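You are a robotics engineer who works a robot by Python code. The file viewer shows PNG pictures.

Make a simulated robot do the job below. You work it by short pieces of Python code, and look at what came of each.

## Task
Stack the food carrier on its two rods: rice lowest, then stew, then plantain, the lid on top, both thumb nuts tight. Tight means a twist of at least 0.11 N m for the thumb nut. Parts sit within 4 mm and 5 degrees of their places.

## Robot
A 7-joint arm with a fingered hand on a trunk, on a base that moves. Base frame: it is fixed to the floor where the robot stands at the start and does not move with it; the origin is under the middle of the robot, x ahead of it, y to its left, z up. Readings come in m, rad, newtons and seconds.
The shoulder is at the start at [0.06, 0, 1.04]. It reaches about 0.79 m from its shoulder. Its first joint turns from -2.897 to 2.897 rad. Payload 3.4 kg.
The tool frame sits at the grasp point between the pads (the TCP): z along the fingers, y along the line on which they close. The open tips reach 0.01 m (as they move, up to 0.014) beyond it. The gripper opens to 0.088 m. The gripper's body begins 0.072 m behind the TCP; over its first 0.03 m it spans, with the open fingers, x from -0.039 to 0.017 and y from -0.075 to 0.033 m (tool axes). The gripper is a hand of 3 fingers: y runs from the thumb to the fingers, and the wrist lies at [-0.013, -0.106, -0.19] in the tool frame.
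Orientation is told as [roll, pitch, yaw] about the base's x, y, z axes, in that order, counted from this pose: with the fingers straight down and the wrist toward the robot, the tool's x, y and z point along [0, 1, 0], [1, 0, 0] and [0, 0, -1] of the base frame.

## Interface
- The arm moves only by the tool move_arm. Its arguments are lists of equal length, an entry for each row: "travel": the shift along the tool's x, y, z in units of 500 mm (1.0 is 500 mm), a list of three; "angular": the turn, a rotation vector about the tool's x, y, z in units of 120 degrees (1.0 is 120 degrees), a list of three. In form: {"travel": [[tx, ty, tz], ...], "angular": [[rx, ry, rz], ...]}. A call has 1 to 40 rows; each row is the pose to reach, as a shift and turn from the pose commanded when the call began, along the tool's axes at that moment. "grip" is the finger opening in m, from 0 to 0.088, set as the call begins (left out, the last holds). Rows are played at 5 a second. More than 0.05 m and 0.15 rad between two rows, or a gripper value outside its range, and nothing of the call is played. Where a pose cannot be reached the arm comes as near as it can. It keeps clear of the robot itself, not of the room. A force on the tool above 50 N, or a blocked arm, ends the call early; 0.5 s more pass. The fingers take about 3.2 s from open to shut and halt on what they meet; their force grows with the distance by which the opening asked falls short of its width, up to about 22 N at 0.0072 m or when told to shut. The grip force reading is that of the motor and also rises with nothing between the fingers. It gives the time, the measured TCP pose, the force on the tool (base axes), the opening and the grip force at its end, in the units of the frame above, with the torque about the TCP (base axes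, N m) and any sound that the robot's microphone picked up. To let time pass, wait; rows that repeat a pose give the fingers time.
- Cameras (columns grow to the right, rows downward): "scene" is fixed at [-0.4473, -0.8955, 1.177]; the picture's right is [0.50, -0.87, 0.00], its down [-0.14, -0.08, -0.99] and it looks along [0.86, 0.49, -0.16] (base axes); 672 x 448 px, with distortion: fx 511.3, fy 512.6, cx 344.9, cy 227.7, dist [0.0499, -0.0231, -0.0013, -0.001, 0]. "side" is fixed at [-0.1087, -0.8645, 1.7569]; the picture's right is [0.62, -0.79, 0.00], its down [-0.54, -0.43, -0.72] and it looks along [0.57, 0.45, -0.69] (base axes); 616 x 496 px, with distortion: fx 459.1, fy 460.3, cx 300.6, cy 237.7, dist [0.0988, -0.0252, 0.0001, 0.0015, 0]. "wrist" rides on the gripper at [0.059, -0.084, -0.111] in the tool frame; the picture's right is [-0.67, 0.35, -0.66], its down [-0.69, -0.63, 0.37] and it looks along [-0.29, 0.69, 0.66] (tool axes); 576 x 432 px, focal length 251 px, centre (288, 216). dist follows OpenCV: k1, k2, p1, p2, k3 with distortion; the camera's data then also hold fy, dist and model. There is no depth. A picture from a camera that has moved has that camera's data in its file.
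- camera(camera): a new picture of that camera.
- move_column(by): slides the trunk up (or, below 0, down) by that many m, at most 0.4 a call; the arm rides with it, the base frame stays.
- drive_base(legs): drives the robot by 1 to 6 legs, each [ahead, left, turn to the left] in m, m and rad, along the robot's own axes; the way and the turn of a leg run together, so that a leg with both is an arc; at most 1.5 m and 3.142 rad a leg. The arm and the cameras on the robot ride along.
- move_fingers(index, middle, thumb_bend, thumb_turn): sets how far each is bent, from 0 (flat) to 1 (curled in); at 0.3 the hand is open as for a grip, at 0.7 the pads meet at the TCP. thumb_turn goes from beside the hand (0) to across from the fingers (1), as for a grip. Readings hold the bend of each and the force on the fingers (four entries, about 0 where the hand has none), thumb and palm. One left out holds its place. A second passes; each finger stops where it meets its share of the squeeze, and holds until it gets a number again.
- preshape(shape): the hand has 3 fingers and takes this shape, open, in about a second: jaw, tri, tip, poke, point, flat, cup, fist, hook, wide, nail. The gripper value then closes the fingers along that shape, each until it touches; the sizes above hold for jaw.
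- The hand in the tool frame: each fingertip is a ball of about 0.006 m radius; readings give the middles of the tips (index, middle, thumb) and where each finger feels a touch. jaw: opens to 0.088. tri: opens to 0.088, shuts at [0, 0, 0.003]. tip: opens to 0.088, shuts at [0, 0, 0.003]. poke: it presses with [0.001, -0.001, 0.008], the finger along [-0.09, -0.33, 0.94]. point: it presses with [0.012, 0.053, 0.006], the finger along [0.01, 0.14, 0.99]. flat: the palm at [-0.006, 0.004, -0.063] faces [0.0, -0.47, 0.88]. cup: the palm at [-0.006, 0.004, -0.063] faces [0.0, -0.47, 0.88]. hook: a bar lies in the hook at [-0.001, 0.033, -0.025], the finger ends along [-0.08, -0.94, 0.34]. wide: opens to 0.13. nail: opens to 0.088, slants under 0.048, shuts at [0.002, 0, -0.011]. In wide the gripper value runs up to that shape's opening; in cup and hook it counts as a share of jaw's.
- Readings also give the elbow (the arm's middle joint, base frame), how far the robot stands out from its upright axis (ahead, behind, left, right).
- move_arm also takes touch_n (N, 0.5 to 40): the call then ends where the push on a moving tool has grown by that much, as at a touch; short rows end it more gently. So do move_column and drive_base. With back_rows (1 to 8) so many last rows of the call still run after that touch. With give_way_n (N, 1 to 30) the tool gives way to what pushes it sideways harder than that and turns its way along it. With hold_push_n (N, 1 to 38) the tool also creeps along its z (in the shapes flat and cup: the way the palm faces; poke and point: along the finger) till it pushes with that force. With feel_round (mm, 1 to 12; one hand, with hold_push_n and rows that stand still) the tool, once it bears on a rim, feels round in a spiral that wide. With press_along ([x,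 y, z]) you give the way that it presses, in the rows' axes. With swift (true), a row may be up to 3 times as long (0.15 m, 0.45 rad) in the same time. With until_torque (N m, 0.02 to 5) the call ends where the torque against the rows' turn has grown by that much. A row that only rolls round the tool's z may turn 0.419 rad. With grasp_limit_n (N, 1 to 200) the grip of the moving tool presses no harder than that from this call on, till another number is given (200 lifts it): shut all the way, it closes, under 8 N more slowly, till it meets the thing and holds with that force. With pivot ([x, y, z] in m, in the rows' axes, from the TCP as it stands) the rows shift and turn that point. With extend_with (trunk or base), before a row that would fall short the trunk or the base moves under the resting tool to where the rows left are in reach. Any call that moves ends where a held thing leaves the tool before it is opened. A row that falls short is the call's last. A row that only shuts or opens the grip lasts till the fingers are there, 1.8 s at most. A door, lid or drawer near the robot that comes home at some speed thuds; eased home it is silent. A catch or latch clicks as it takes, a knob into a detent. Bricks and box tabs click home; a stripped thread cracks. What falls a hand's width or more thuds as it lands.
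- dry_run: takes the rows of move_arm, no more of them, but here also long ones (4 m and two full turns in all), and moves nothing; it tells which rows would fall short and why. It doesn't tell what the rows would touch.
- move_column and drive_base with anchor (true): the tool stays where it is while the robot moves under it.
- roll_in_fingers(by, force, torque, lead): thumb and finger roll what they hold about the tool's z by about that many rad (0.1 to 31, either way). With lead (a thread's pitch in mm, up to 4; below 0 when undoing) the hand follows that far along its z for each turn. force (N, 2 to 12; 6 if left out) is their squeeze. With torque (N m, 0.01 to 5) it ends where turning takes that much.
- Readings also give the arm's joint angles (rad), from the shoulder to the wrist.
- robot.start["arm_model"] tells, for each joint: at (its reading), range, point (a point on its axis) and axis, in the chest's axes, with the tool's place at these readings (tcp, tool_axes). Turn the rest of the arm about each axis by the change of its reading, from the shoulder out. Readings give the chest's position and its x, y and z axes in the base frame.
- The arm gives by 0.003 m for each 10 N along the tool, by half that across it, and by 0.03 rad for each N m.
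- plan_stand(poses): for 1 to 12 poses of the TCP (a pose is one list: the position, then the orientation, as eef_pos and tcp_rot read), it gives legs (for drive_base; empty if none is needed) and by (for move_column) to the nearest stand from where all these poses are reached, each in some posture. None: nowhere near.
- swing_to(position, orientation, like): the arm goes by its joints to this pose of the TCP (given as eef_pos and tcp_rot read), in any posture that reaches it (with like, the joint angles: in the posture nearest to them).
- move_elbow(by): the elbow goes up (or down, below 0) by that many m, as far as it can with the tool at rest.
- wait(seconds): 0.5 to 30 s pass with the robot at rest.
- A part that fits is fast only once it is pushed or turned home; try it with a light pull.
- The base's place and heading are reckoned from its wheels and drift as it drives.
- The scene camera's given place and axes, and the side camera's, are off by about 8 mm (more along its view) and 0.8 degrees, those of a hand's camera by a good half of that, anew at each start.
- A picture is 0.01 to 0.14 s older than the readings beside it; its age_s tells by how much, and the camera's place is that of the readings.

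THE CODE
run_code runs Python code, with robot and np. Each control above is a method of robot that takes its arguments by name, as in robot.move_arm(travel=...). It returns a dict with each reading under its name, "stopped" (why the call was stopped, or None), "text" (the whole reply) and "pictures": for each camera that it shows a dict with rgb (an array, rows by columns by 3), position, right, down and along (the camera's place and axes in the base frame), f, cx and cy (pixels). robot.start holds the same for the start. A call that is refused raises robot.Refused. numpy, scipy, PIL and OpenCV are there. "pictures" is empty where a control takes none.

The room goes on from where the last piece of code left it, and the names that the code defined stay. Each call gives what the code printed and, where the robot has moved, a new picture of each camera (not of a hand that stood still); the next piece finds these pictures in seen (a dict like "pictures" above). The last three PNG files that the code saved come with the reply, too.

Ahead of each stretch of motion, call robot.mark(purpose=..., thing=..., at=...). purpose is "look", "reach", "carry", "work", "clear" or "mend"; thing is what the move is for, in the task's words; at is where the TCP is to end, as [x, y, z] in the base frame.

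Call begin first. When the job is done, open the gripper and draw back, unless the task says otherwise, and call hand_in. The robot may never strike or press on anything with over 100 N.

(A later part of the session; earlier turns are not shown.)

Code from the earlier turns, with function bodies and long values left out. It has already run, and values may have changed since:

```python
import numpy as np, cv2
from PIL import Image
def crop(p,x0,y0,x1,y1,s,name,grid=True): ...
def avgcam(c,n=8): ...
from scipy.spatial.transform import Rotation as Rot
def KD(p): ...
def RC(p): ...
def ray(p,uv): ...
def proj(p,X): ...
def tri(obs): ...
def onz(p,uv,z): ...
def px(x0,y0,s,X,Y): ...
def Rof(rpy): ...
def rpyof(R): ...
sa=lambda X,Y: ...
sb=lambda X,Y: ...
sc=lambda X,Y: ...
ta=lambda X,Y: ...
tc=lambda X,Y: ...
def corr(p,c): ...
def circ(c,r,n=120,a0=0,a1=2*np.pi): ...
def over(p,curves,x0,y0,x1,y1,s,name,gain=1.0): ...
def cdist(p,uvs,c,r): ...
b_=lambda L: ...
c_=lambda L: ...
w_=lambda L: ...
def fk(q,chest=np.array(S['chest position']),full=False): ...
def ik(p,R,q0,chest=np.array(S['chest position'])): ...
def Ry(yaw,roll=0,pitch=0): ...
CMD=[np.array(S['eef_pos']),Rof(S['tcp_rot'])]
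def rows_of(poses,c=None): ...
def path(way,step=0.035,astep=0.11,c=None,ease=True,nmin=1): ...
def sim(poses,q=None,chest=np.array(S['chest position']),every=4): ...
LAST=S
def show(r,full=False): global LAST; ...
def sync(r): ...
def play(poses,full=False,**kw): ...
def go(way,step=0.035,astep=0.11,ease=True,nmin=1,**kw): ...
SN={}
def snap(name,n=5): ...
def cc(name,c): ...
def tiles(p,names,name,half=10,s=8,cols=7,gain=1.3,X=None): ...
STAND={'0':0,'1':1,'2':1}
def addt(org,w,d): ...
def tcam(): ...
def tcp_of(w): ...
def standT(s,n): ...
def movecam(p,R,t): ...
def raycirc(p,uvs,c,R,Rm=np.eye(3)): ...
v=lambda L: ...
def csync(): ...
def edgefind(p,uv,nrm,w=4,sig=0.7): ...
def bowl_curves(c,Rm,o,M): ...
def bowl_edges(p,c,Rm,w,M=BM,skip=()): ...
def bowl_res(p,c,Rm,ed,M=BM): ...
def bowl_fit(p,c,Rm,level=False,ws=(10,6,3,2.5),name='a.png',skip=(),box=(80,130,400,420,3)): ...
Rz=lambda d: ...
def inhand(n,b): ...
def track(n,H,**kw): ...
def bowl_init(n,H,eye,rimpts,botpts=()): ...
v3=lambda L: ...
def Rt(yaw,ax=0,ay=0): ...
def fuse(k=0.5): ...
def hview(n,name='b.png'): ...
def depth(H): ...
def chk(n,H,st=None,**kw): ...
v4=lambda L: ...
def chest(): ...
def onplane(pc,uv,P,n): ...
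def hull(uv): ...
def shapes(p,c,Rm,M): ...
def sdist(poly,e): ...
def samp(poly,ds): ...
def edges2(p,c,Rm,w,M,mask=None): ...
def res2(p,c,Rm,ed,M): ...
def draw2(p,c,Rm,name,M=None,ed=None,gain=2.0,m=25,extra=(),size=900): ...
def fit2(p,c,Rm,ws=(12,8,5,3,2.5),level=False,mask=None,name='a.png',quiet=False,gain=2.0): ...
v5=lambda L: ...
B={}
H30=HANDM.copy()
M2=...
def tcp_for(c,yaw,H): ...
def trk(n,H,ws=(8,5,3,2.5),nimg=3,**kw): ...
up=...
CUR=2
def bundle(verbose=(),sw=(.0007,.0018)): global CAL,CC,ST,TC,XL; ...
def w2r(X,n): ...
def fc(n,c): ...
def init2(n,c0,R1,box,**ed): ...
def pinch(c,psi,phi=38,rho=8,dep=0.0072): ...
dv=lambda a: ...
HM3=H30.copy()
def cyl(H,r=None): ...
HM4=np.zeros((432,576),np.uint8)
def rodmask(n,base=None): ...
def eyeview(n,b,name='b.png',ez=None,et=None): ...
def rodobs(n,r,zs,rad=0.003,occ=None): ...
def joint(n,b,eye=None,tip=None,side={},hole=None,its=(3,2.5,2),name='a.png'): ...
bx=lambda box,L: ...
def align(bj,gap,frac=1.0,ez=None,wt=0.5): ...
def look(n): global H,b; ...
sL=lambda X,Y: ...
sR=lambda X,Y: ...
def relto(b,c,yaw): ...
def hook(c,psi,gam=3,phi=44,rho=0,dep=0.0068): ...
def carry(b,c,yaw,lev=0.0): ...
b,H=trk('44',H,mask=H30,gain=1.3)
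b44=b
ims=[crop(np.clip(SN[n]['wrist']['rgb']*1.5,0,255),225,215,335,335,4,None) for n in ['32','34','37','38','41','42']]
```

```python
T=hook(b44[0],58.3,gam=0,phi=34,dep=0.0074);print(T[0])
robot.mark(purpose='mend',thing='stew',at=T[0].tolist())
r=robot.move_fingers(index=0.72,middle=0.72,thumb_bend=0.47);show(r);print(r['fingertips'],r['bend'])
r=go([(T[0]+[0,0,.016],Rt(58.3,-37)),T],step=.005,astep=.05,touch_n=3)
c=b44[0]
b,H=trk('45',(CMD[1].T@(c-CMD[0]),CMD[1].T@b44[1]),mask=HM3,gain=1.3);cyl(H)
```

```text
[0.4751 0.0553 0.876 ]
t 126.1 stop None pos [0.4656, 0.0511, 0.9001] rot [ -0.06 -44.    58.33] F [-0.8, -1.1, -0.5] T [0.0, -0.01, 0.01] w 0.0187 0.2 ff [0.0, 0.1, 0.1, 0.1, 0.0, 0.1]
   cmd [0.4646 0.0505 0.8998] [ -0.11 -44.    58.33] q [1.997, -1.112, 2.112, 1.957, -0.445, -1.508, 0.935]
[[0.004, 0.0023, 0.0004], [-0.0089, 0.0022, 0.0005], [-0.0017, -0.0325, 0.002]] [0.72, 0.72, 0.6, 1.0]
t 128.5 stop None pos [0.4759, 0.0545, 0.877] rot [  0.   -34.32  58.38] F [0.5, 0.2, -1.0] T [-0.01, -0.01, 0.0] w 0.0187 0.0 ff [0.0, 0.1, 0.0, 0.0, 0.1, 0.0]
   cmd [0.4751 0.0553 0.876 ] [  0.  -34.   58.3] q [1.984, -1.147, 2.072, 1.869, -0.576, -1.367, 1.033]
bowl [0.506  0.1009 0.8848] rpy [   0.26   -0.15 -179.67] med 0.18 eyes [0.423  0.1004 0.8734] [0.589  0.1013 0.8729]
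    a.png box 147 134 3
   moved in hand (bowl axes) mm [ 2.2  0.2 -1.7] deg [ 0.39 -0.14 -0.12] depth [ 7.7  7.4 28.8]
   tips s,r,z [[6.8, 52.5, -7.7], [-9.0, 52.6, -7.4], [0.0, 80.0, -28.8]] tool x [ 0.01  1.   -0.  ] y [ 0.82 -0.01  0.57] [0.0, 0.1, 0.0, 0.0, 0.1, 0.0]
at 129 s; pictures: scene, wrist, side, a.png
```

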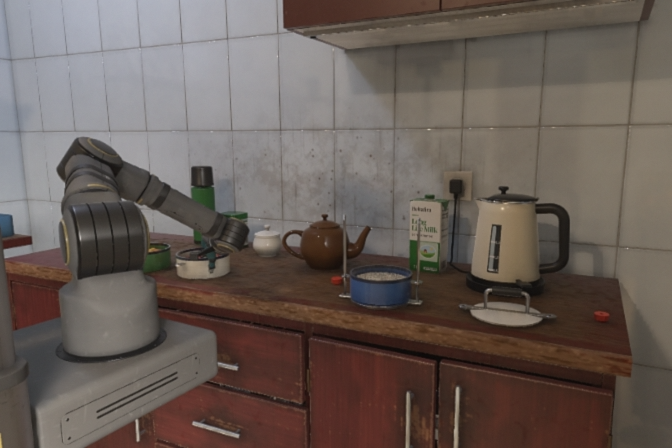

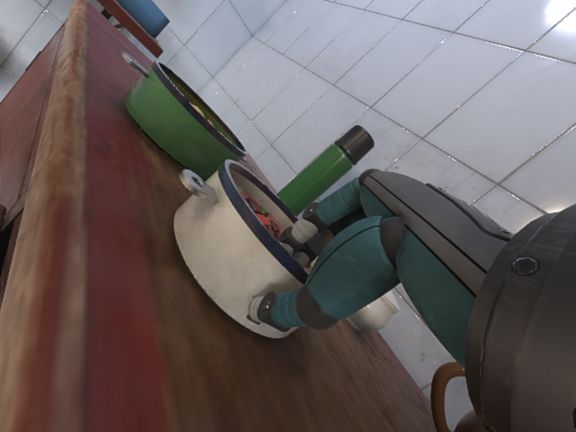

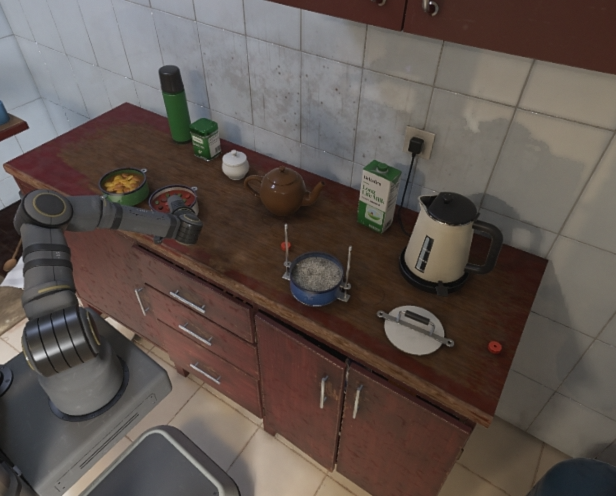

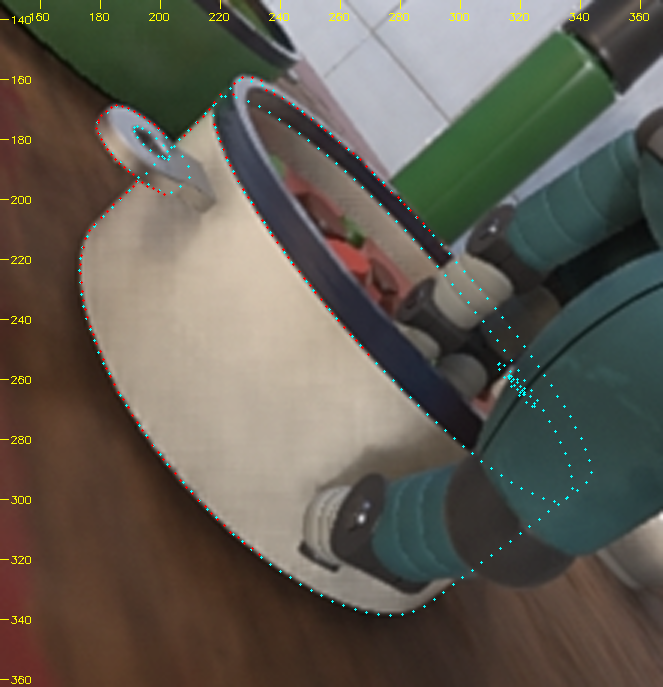

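```python
print(LAST['fingertips'],LAST['bend'])
r=robot.move_fingers(index=0.77,middle=0.76,thumb_bend=0.60);show(r);print(r['fingertips'],r['bend'],r.get('touch'))
b,H=trk('46',H,mask=HM4,gain=1.3);cyl(H)
```

```text
[[0.004, 0.0023, 0.0004], [-0.0084, 0.0027, 0.0003], [-0.0017, -0.0325, 0.002]] [0.72, 0.72, 0.6, 1.0]
t 129.9 stop None pos [0.4767, 0.0562, 0.877] rot [ -0.11 -33.75  58.44] F [0.4, -0.1, 0.6] T [-0.18, 0.18, -0.01] w 0.0046 14.8 ff [8.2, 6.5, 0.0, 0.1, 14.5, 0.1]
   cmd [0.4751 0.0553 0.876 ] [  0.  -34.   58.3] q [1.983, -1.147, 2.068, 1.864, -0.586, -1.36, 1.042]
[[0.0047, -0.0033, -0.0036], [-0.0093, -0.0038, -0.0071], [0.0017, -0.0209, 0.0044]] [0.76, 0.76, 0.69, 1.0] [[0.005, -0.007, -0.0061], [-0.008, -0.0063, -0.0088], [0.0004, -0.0161, 0.0056]]
bowl [0.5113 0.0996 0.8868] rpy [ -1.09   0.36 174.46] med 0.15 eyes [0.4288 0.1079 0.8746] [0.594  0.0918 0.8757]
    a.png box 156 137 3
   moved in hand (bowl axes) mm [-5.2  1.6  2.1] deg [-1.79  0.8  -5.95] depth [ 7.6  4.9 23.9]
   tips s,r,z [[4.5, 61.8, -7.6], [-10.6, 63.3, -4.9], [0.0, 71.8, -23.9]] tool x [-0.1   0.99 -0.  ] y [0.84 0.09 0.54] [8.2, 6.5, 0.0, 0.1, 14.5, 0.1]
at 130 s; pictures: scene, wrist, side, a.png
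```

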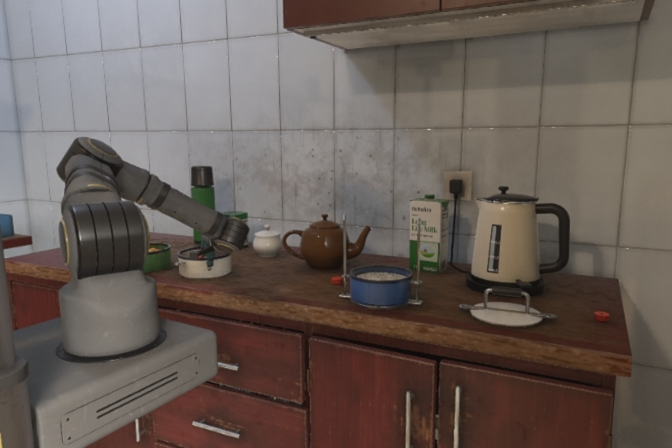

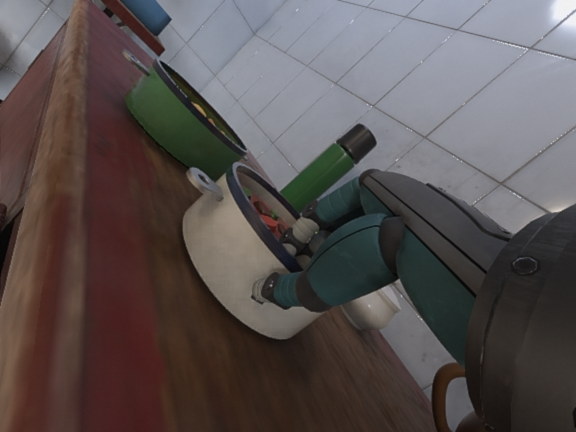

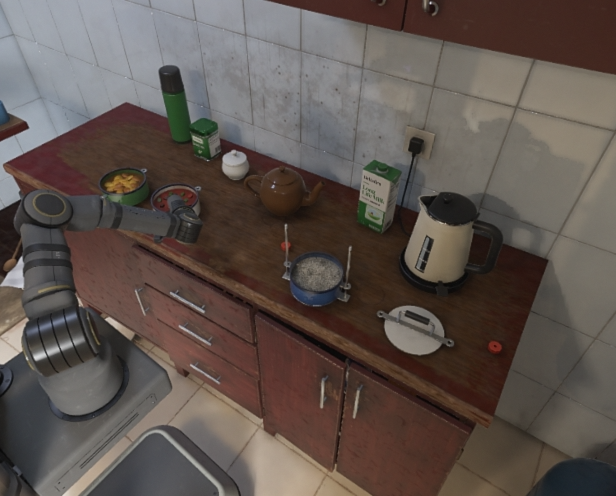

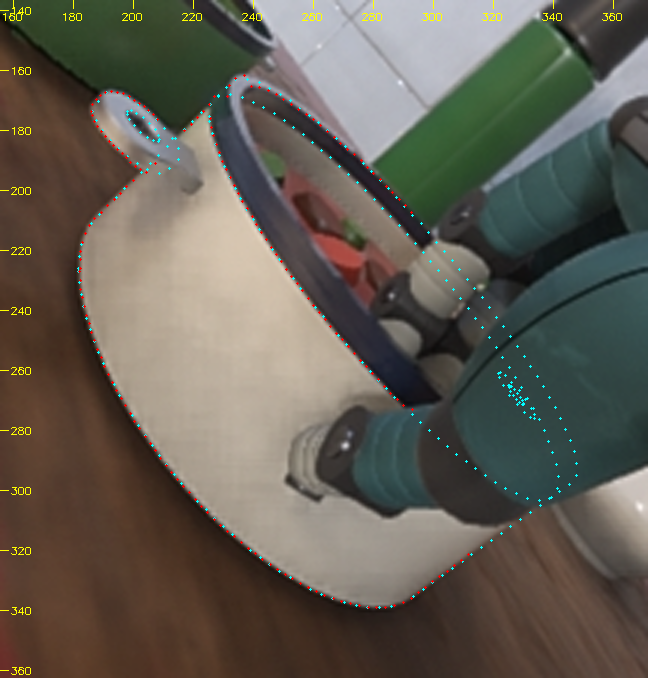

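```python
T=up(CMD,.010)
robot.mark(purpose='carry',thing='stew',at=T[0].tolist())
r=go([T],step=.002);print(r['fingertips'],r['bend'],r.get('touch'))
b,H=trk('47',H,mask=HM4,gain=1.3);cyl(H)
```

```text
t 131.8 stop None pos [0.4764, 0.0549, 0.8864] rot [ -0.06 -33.8   58.27] F [-0.8, -0.7, -4.7] T [-0.13, 0.18, 0.01] w 0.0056 14.3 ff [9.9, 4.7, 0.1, 0.0, 14.6, 0.1]
   cmd [0.4751 0.0553 0.886 ] [  0.  -34.   58.3] q [1.972, -1.126, 2.047, 1.871, -0.607, -1.354, 1.059]
[[0.0047, -0.0033, -0.0036], [-0.0082, -0.0057, -0.0079], [0.0042, -0.0217, 0.0043]] [0.75, 0.77, 0.7, 0.98] [[0.0069, -0.0048, -0.0064], [-0.0069, -0.0092, -0.0103], [0.0029, -0.0191, 0.0061]]
bowl [0.5088 0.0928 0.896 ] rpy [  -2.22   -4.64 -178.31] med 0.98 eyes [0.4251 0.0908 0.8912] [0.5905 0.0957 0.8778]
    a.png box 153 135 3
   moved in hand (bowl axes) mm [ 2.4  7.1 -1. ] deg [-0.92 -5.18  7.11] depth [ 9.3  5.9 26.1]
   tips s,r,z [[4.3, 54.3, -9.3], [-11.3, 57.7, -5.9], [0.0, 64.5, -26.1]] tool x [-0.13  0.99 -0.09] y [0.81 0.16 0.56] [9.9, 4.7, 0.1, 0.0, 14.6, 0.1]
at 132 s; pictures: scene, wrist, side, a.png
```

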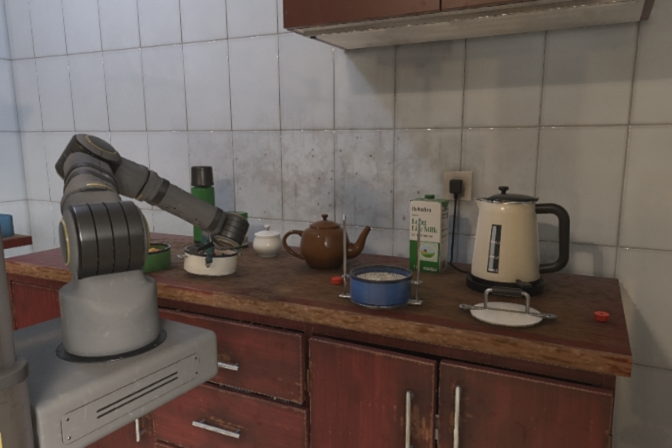

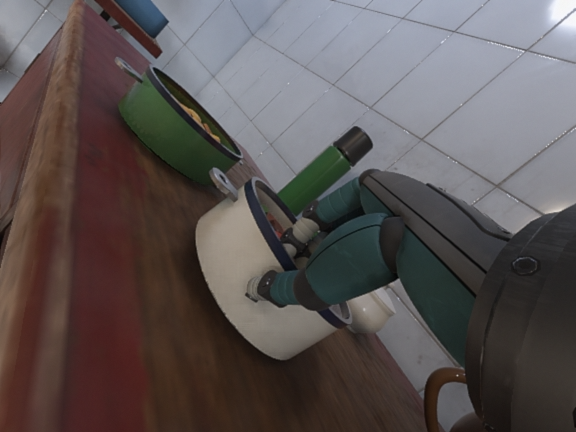

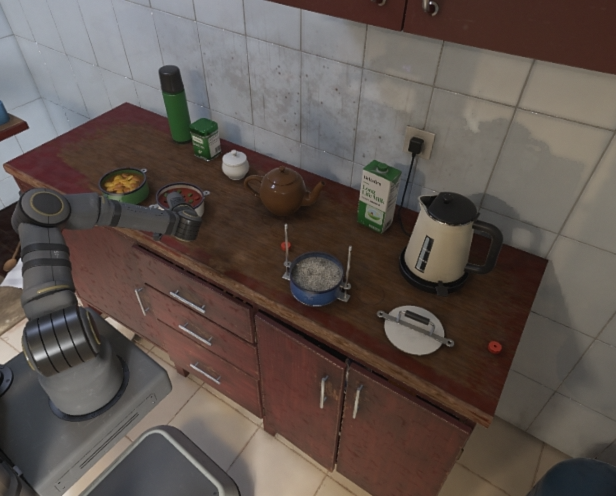

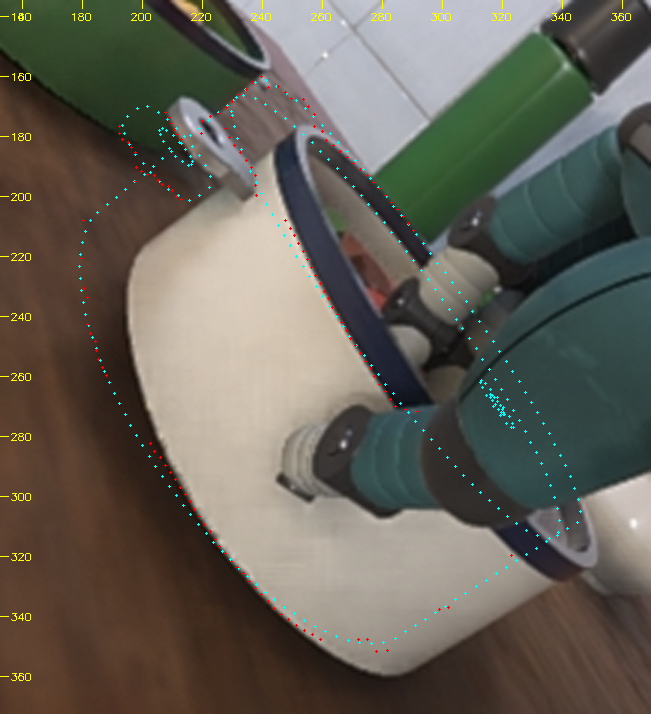

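```python
H=init2('47',(0.52,0.085,0.893),Rz(160),(153,135,3),body=[(305,124),(370,180),(420,255),(190,215),(128,285),(150,430),(250,600),(385,676),(480,630),(595,545)],eye=[(168,115),(190,97),(195,168)],band=[(275,165),(310,260),(380,390)])
b,H=trk('47',H,mask=HM4,gain=1.3);cyl(H)
ims=[crop(np.clip(SN[n]['wrist']['rgb']*1.3,0,255),225,195,345,335,4,None) for n in ['45','46','47']]
Image.fromarray(np.hstack(ims)).save('b.png')
print('lowest foot',min((b[0]+b[1]@[.06*np.cos(a),.06*np.sin(a),-.0535])[2] for a in np.linspace(0,6.28,60)))
```

```text
init [ 0.8  0.3 -2.3 -1.6 -1.2  0.8  2.2 -1.4 -0.9  1.7  0.1  1.6  1.5 -0.5 -1.   0. ]
bowl [0.5231 0.0869 0.8926] rpy [ -2.05  -6.12 160.32] med 0.21 eyes [0.4444 0.1155 0.8899] [0.5998 0.06   0.8722]
    a.png box 169 142 3
   moved in hand (bowl axes) mm [-0.4 -1.1  0.7] deg [-0.02  0.71 -1.34] depth [ 6.5  2.7 23. ]
   tips s,r,z [[6.5, 61.7, -6.5], [-8.0, 61.8, -2.7], [0.0, 71.1, -23.0]] tool x [-0.33  0.94 -0.11] y [0.77 0.34 0.54] [9.9, 4.7, 0.1, 0.0, 14.6, 0.1]
lowest foot 0.8327414185758664
at 132 s; pictures: a.png, b.png
```

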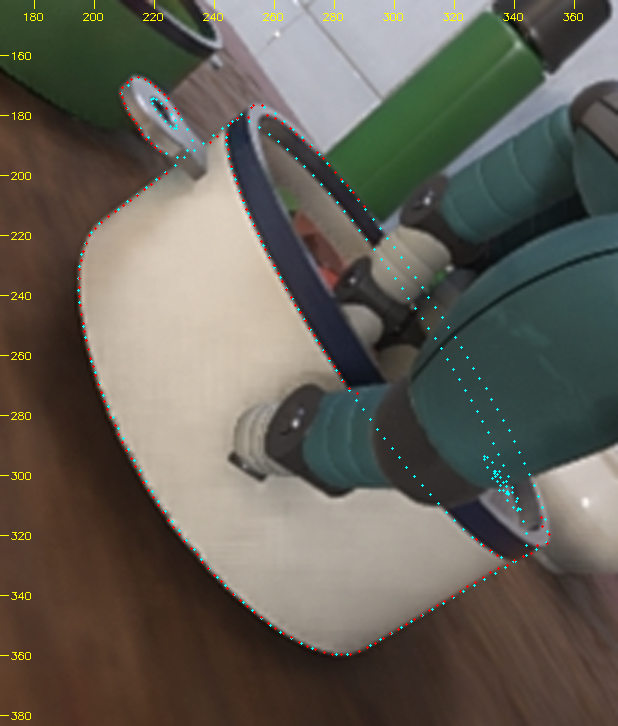

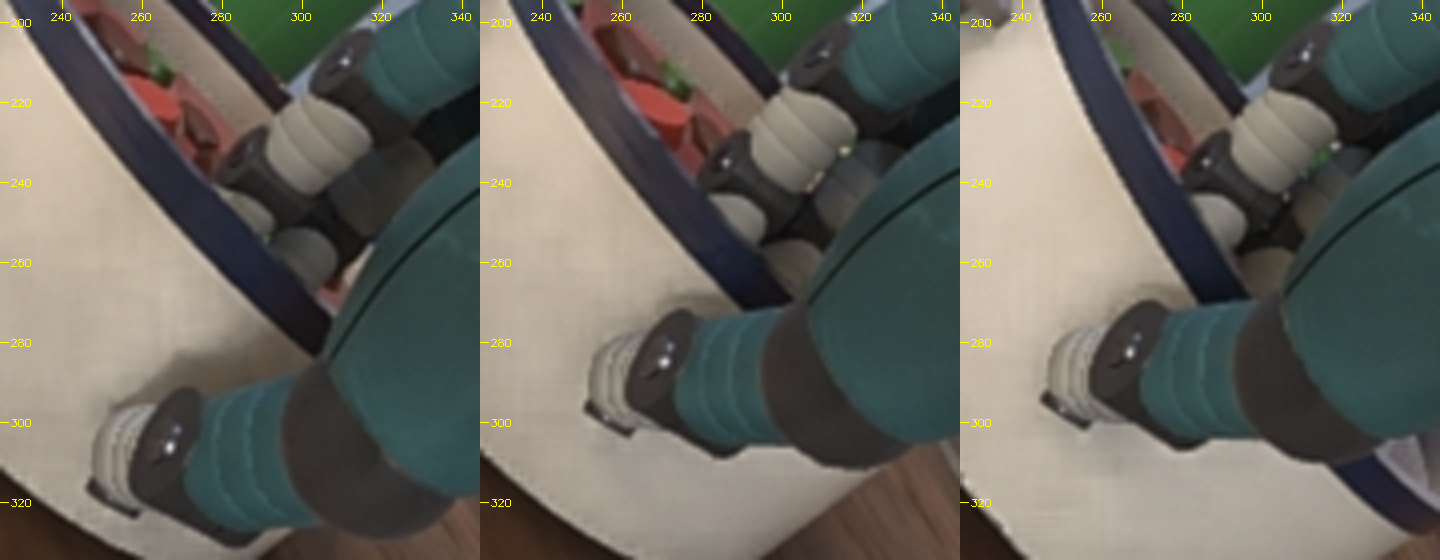

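```python
T=up(CMD,-.009)
robot.mark(purpose='mend',thing='stew',at=T[0].tolist())
r=go([T],step=.003)
r=robot.move_fingers(index=0.775,middle=0.755,thumb_bend=0.42);show(r);print(r['fingertips'],r['bend'],r.get('touch'))
c=np.array([0.520,0.088,0.8858])
b,H=trk('48',(CMD[1].T@(c-CMD[0]),CMD[1].T@Rz(162)),ws=(12,8,5,3,2.5),mask=HM3,gain=1.3,level=True);cyl(H)
```

```text
t 133.4 stop None pos [0.4769, 0.0553, 0.8794] rot [ -0.11 -33.86  58.38] F [-0.6, 1.0, -1.8] T [-0.22, 0.11, 0.01] w 0.0055 13.6 ff [8.1, 5.1, 0.1, 0.0, 13.7, 0.0]
   cmd [0.4751 0.0553 0.877 ] [  0.  -34.   58.3] q [1.983, -1.143, 2.065, 1.866, -0.59, -1.36, 1.044]
t 134.7 stop None pos [0.4767, 0.055, 0.8795] rot [ -0.06 -34.21  58.27] F [-0.6, 0.1, 0.0] T [0.02, 0.04, 0.0] w 0.0212 0.3 ff [0.0, 0.0, 0.0, 0.1, 0.4, 0.0]
   cmd [0.4751 0.0553 0.877 ] [  0.  -34.   58.3] q [1.984, -1.143, 2.066, 1.868, -0.583, -1.365, 1.038]
[[0.0048, -0.005, -0.0059], [-0.0081, -0.0028, -0.0042], [0.0013, -0.0409, 0.0016]] [0.76, 0.75, 0.43, 1.0] [None, None, [0.0001, -0.0349, 0.0044]]
bowl [0.5108 0.0811 0.8934] rpy [  0.     0.   158.51] med 0.57 eyes [0.4336 0.1115 0.8818] [0.5881 0.0507 0.8818]
    a.png box 164 139 3
   moved in hand (bowl axes) mm [ 7.8 10.2  4.7] deg [ 0.22 -0.2  -3.53] depth [11.7 11.8 38.1]
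   tips s,r,z [[12.2, 51.3, -11.7], [-3.9, 44.9, -11.8], [0.0, 74.4, -38.1]] tool x [-0.23  0.97 -0.  ] y [0.8  0.19 0.56] [0.0, 0.0, 0.0, 0.1, 0.4, 0.0]
at 135 s; pictures: scene, wrist, side, a.png
```

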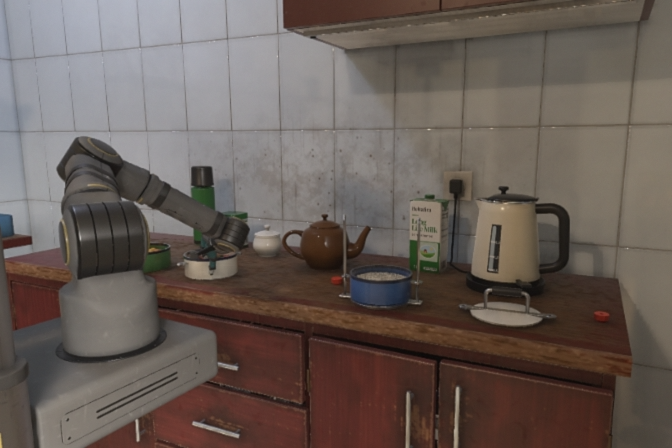

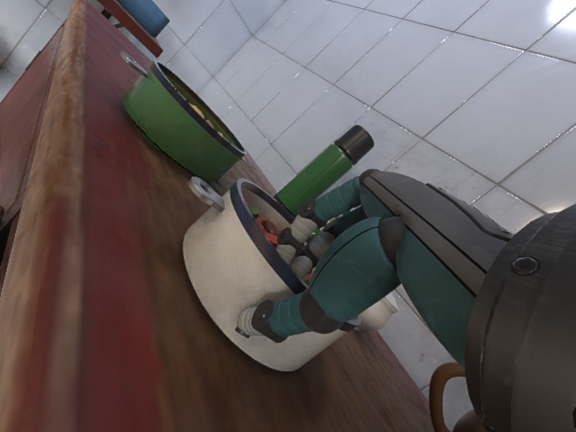

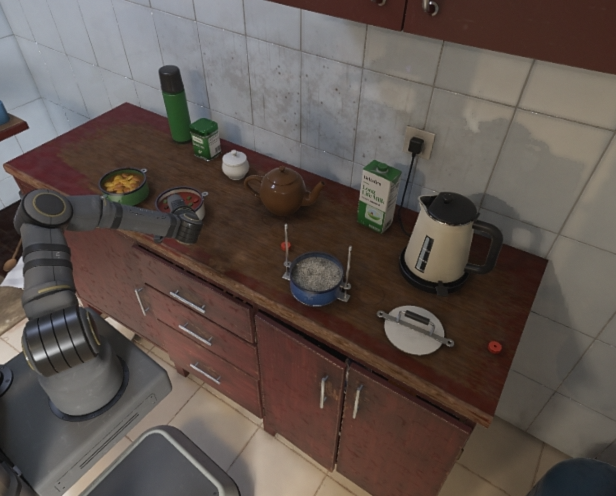

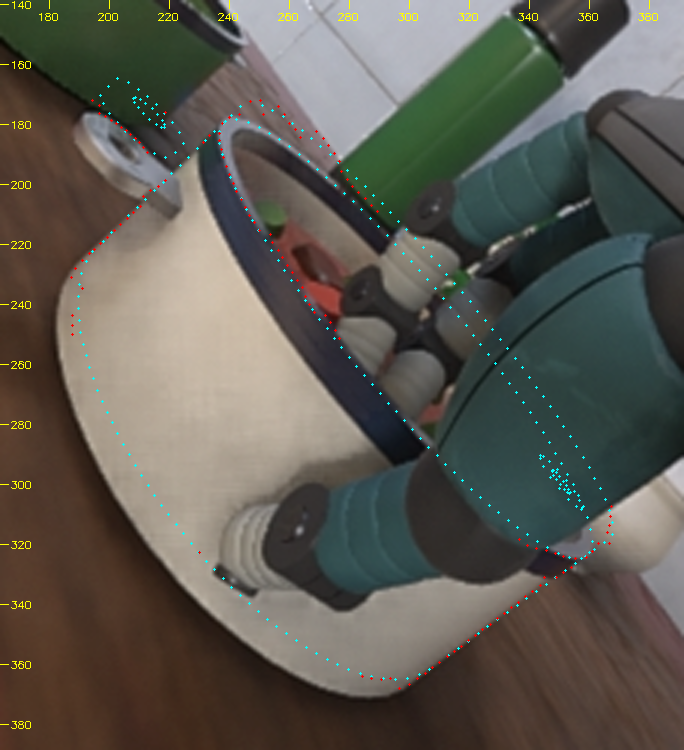

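```python
H=init2('48',(0.511,0.081,0.886),Rz(160),(164,139,3),body=[(232,118),(290,140),(370,215),(120,225),(57,315),(75,430),(200,610),(370,697),(470,635),(550,575)],eye=[(73,135),(95,112),(110,190)],band=[(205,200),(270,315),(380,455)])
b,H=trk('48',H,mask=HM3,gain=1.3);cyl(H)
r=robot.camera(camera='wrist');print({k:v for k,v in r.items() if k not in('pictures',)})
ims=[crop(np.clip(SN[n]['wrist']['rgb']*1.5,0,255),265,195,335,280,6,None) for n in ['34','37','44','45','47','48']]
Image.fromarray(np.vstack([np.hstack(ims[:3]),np.hstack(ims[3:])])).save('b.png')
```

```text
init [-0.4  1.1  0.  -1.4 -0.6  1.2  0.7  0.7 -0.3 -1.4 -0.3  1.3  1.3  0.2 -0.8 -0.7]
bowl [0.5114 0.0813 0.886 ] rpy [  0.24  -0.29 164.76] med 0.15 eyes [0.4312 0.1031 0.8748] [0.5914 0.0595 0.874 ]
    a.png box 157 151 3
   moved in hand (bowl axes) mm [-0.8 -0.4 -0.6] deg [ 1.14 -0.15 -1.57] depth [ 4.7  4.7 31.2]
   tips s,r,z [[12.2, 51.9, -4.7], [-3.7, 45.4, -4.7], [0.0, 74.8, -31.2]] tool x [-0.23  0.97 -0.01] y [0.8  0.19 0.57] [0.0, 0.0, 0.0, 0.1, 0.4, 0.0]
{'stopped': None, 'text': 'taken', 'taken': ''}
at 135 s; pictures: a.png, b.png
```

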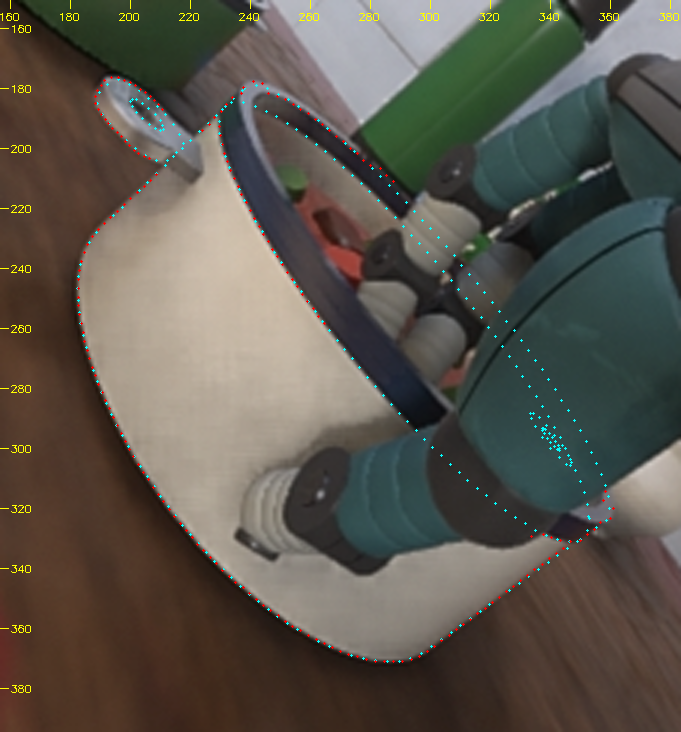

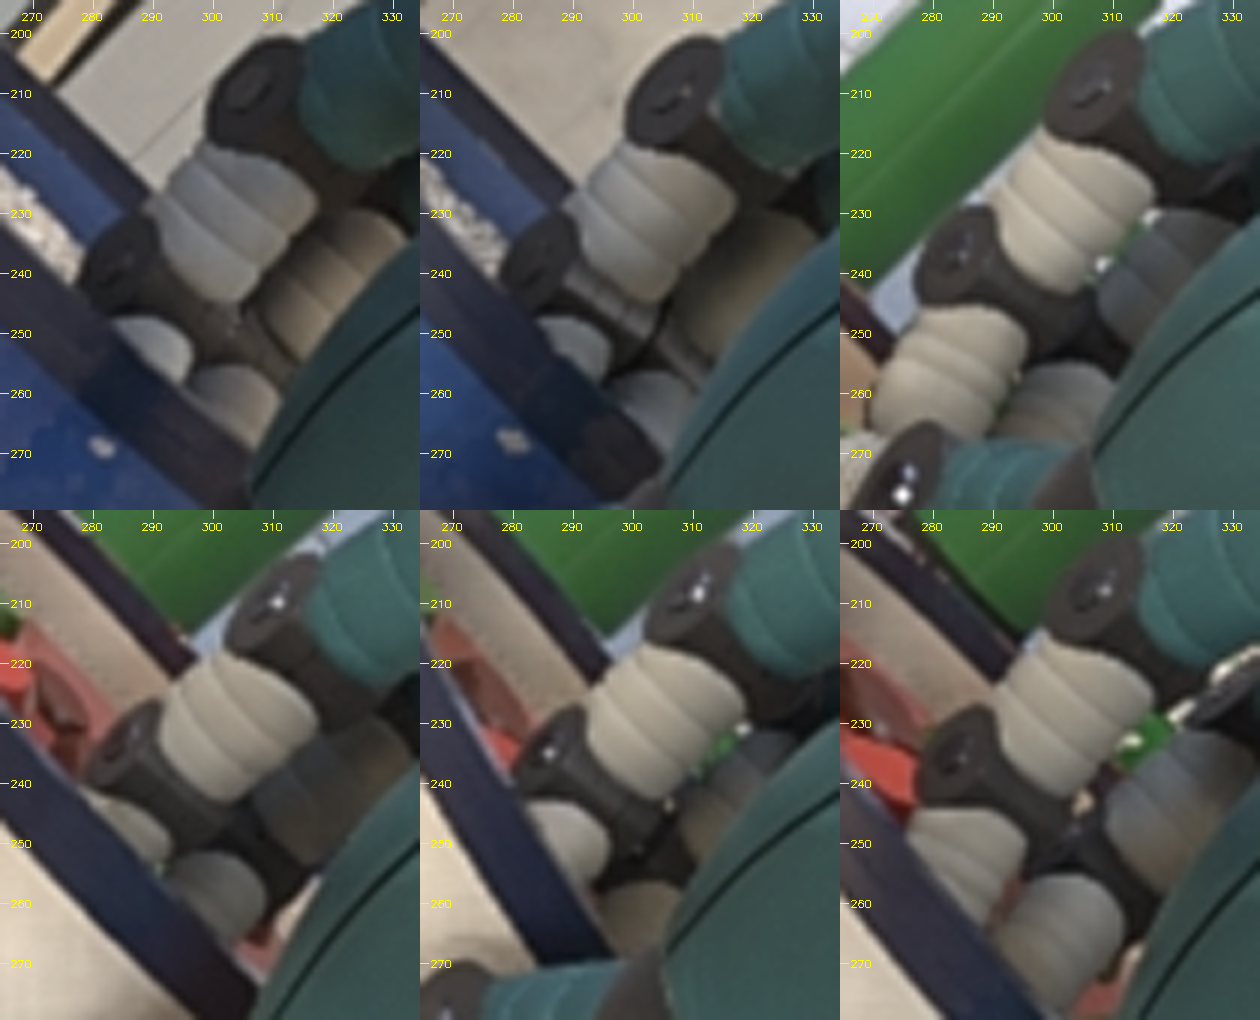

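```python
b48=b
T=hook([0.5114,0.0813,0.8857],48,gam=-2,phi=41,dep=0.0074);print(T[0])
robot.mark(purpose='mend',thing='stew',at=T[0].tolist())
r=go([T],step=.004,astep=.05,touch_n=4)
b,H=trk('49',(CMD[1].T@(b48[0]-CMD[0]),CMD[1].T@b48[1]),mask=HM3,gain=1.3);cyl(H);print(r['fingertips'],r['bend'])
```

```text
[0.4708 0.0431 0.8768]
t 136.8 stop None pos [0.4729, 0.0429, 0.8778] rot [  0.17 -40.85  47.78] F [1.1, -0.1, 0.7] T [0.01, -0.02, 0.02] w 0.0168 0.5 ff [0.8, 0.0, 0.0, 0.0, 0.0, 0.0]
   cmd [0.4708 0.0431 0.8768] [  0. -41.  48.] q [1.918, -1.11, 2.133, 2.025, -0.321, -1.323, 0.925]
bowl [0.5095 0.077  0.8847] rpy [  0.09  -0.22 151.89] med 0.22 eyes [0.4362 0.1162 0.8734] [0.5826 0.0379 0.8727]
    a.png box 142 137 3
   moved in hand (bowl axes) mm [ 3.2  5.  -2.2] deg [ -0.23   0.2  -12.72] depth [ 7.2  5.1 34.4]
   tips s,r,z [[5.2, 61.2, -7.2], [-9.7, 54.7, -5.1], [0.0, 76.7, -34.4]] tool x [-0.05  1.   -0.  ] y [0.75 0.04 0.66] [0.8, 0.0, 0.0, 0.0, 0.0, 0.0]
[[0.0041, -0.0084, -0.0072], [-0.0089, -0.0023, -0.0047], [0.0002, -0.0382, 0.0029]] [0.78, 0.75, 0.47, 0.99]
at 137 s; pictures: scene, wrist, side, a.png
```

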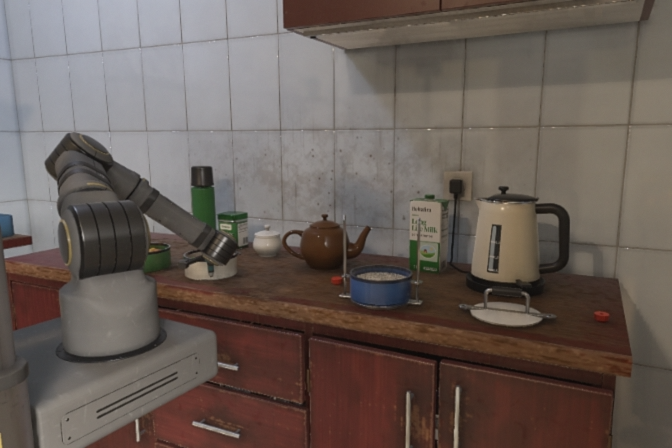

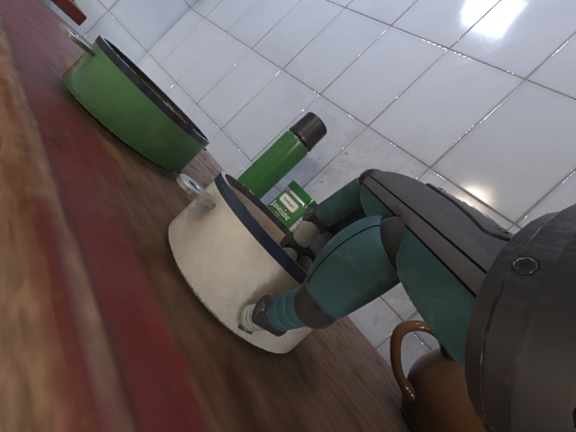

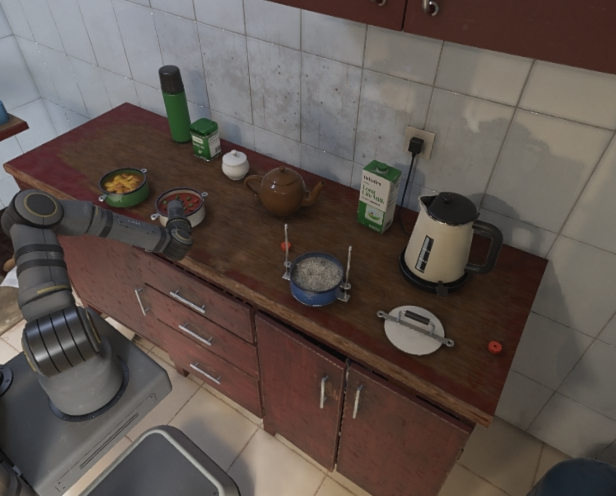

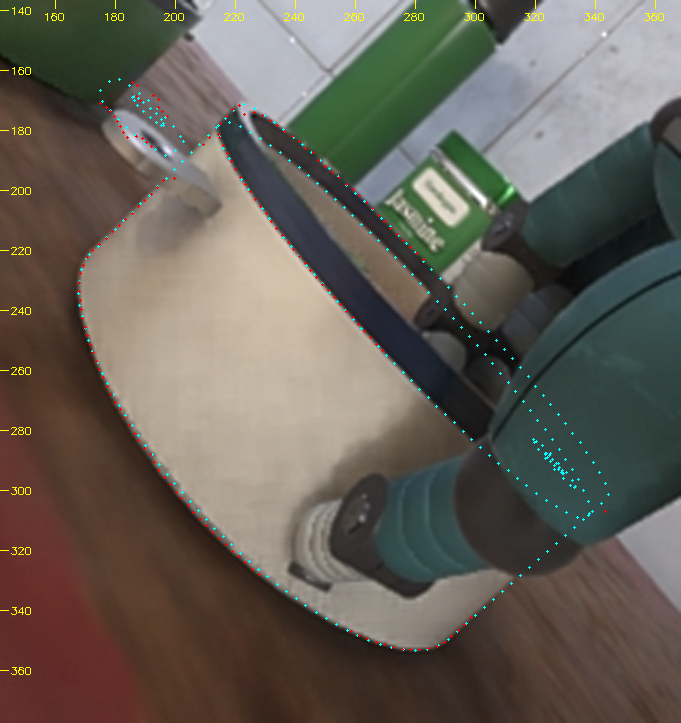

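```python
b49=(b[0],Rz(165))
r=go([up(CMD,-.0015)],step=.002)
r=robot.move_fingers(thumb_bend=0.55);show(r);print(r['fingertips'],r['bend'],r.get('touch'))
p,R=np.array(r['eef_pos']),Rof(r['tcp_rot'])
b,H=trk('50',(R.T@(b49[0]+[0,0,.001]-p),R.T@b49[1]),mask=HM4,gain=1.3);cyl(H)
```

```text
t 137.6 stop None pos [0.4722, 0.0429, 0.8763] rot [  0.11 -40.85  47.9 ] F [-0.8, 0.5, -0.4] T [0.0, 0.03, 0.02] w 0.0185 0.1 ff [0.0, 0.0, 0.0, 0.1, 0.0, 0.1]
   cmd [0.4708 0.0431 0.8753] [  0. -41.  48.] q [1.92, -1.114, 2.136, 2.021, -0.318, -1.325, 0.925]
t 139.0 stop None pos [0.4724, 0.043, 0.8766] rot [  0.17 -40.62  47.78] F [0.5, 0.1, 0.4] T [-0.07, 0.1, 0.0] w 0.0073 6.5 ff [7.0, 0.1, 0.0, 0.0, 6.0, 0.0]
   cmd [0.4708 0.0431 0.8753] [  0. -41.  48.] q [1.918, -1.112, 2.133, 2.021, -0.323, -1.318, 0.927]
[[0.0049, -0.0038, -0.0037], [-0.0082, -0.0026, -0.0033], [0.0011, -0.0241, 0.0047]] [0.75, 0.75, 0.58, 1.0] [[0.0053, -0.0059, -0.0056], None, [0.0003, -0.0209, 0.0066]]
bowl [0.5139 0.0818 0.8839] rpy [ -0.01  -0.09 165.73] med 0.21 eyes [0.4334 0.1022 0.8724] [0.5943 0.0613 0.8722]
    a.png box 146 143 4
   moved in hand (bowl axes) mm [-1.8 -6.1 -0.9] deg [ 0.08 -0.14  0.85] depth [ 8.   7.5 27.6]
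   tips s,r,z [[4.8, 62.2, -8.0], [-9.5, 60.7, -7.5], [0.0, 71.7, -27.6]] tool x [-0.06  1.    0.  ] y [0.76 0.05 0.65] [7.0, 0.1, 0.0, 0.0, 6.0, 0.0]
at 139 s; pictures: scene, wrist, side, a.png
```

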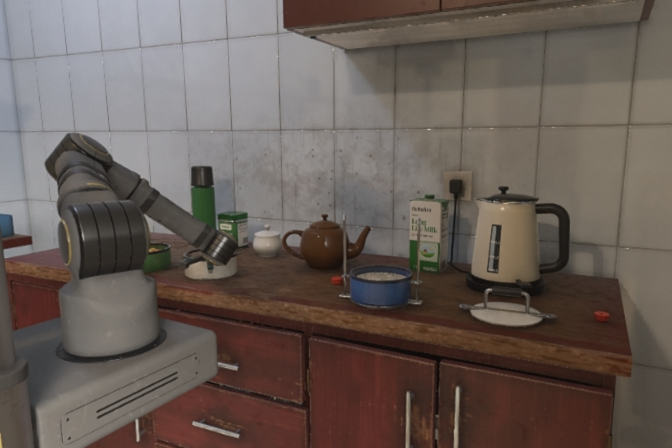

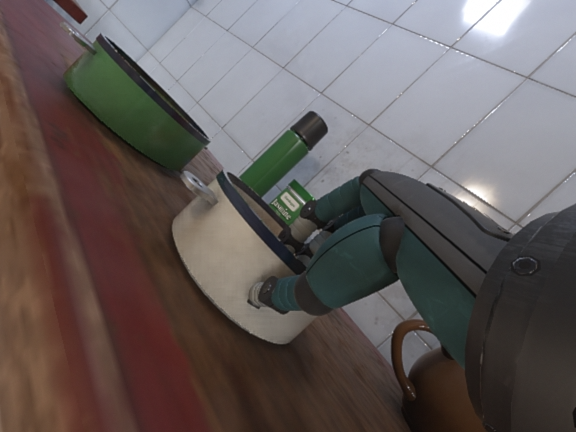

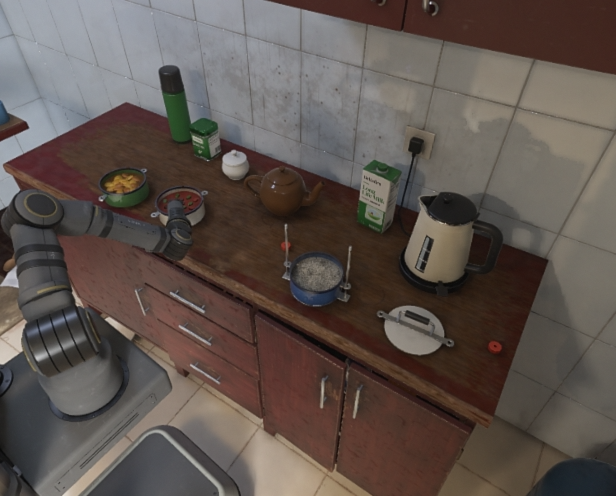

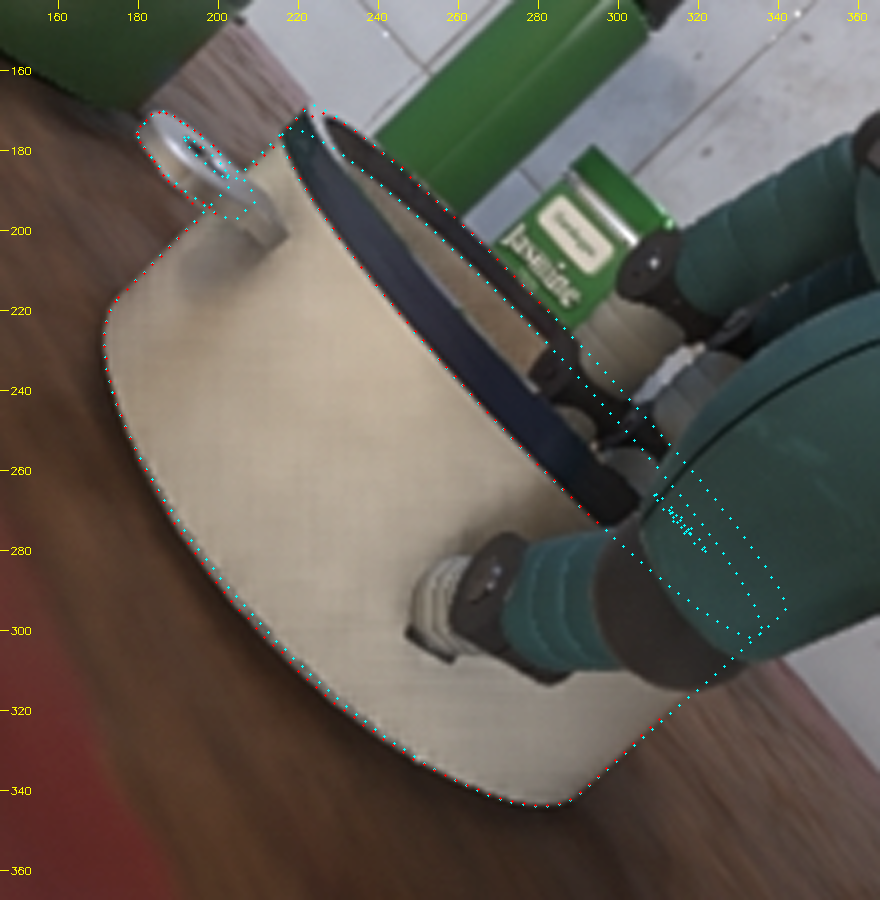

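```python
r=robot.move_fingers(thumb_bend=0.60);show(r);print(r['fingertips'],r['bend'],r.get('touch'))
b,H=trk('51',H,mask=HM4,gain=1.3);cyl(H)
```

```text
t 140.0 stop None pos [0.4722, 0.0426, 0.8764] rot [  0.11 -40.68  47.78] F [0.2, -1.3, 0.0] T [-0.13, 0.08, -0.03] w 0.0077 8.2 ff [9.0, 0.0, 0.0, 0.0, 7.4, 0.0]
   cmd [0.4708 0.0431 0.8753] [  0. -41.  48.] q [1.92, -1.112, 2.135, 2.021, -0.321, -1.319, 0.927]
[[0.0034, -0.0062, -0.0067], [-0.0082, -0.0026, -0.0033], [-0.0008, -0.0269, 0.0018]] [0.77, 0.75, 0.6, 1.0] [[0.0053, -0.0083, -0.0062], None, [-0.0006, -0.0234, 0.0049]]
bowl [0.5099 0.0797 0.8839] rpy [ -0.01  -0.13 167.32] med 0.21 eyes [0.4289 0.0979 0.8725] [0.5908 0.0615 0.8721]
    a.png box 143 142 3
   moved in hand (bowl axes) mm [3.2 2.5 0.3] deg [ 0.03 -0.03  1.61] depth [ 7.6  7.8 27.6]
   tips s,r,z [[4.7, 62.0, -7.6], [-8.5, 57.2, -7.8], [0.0, 71.9, -27.6]] tool x [-0.01  1.    0.  ] y [0.76 0.01 0.65] [9.0, 0.0, 0.0, 0.0, 7.4, 0.0]
at 140 s; pictures: scene, wrist, side, a.png
```

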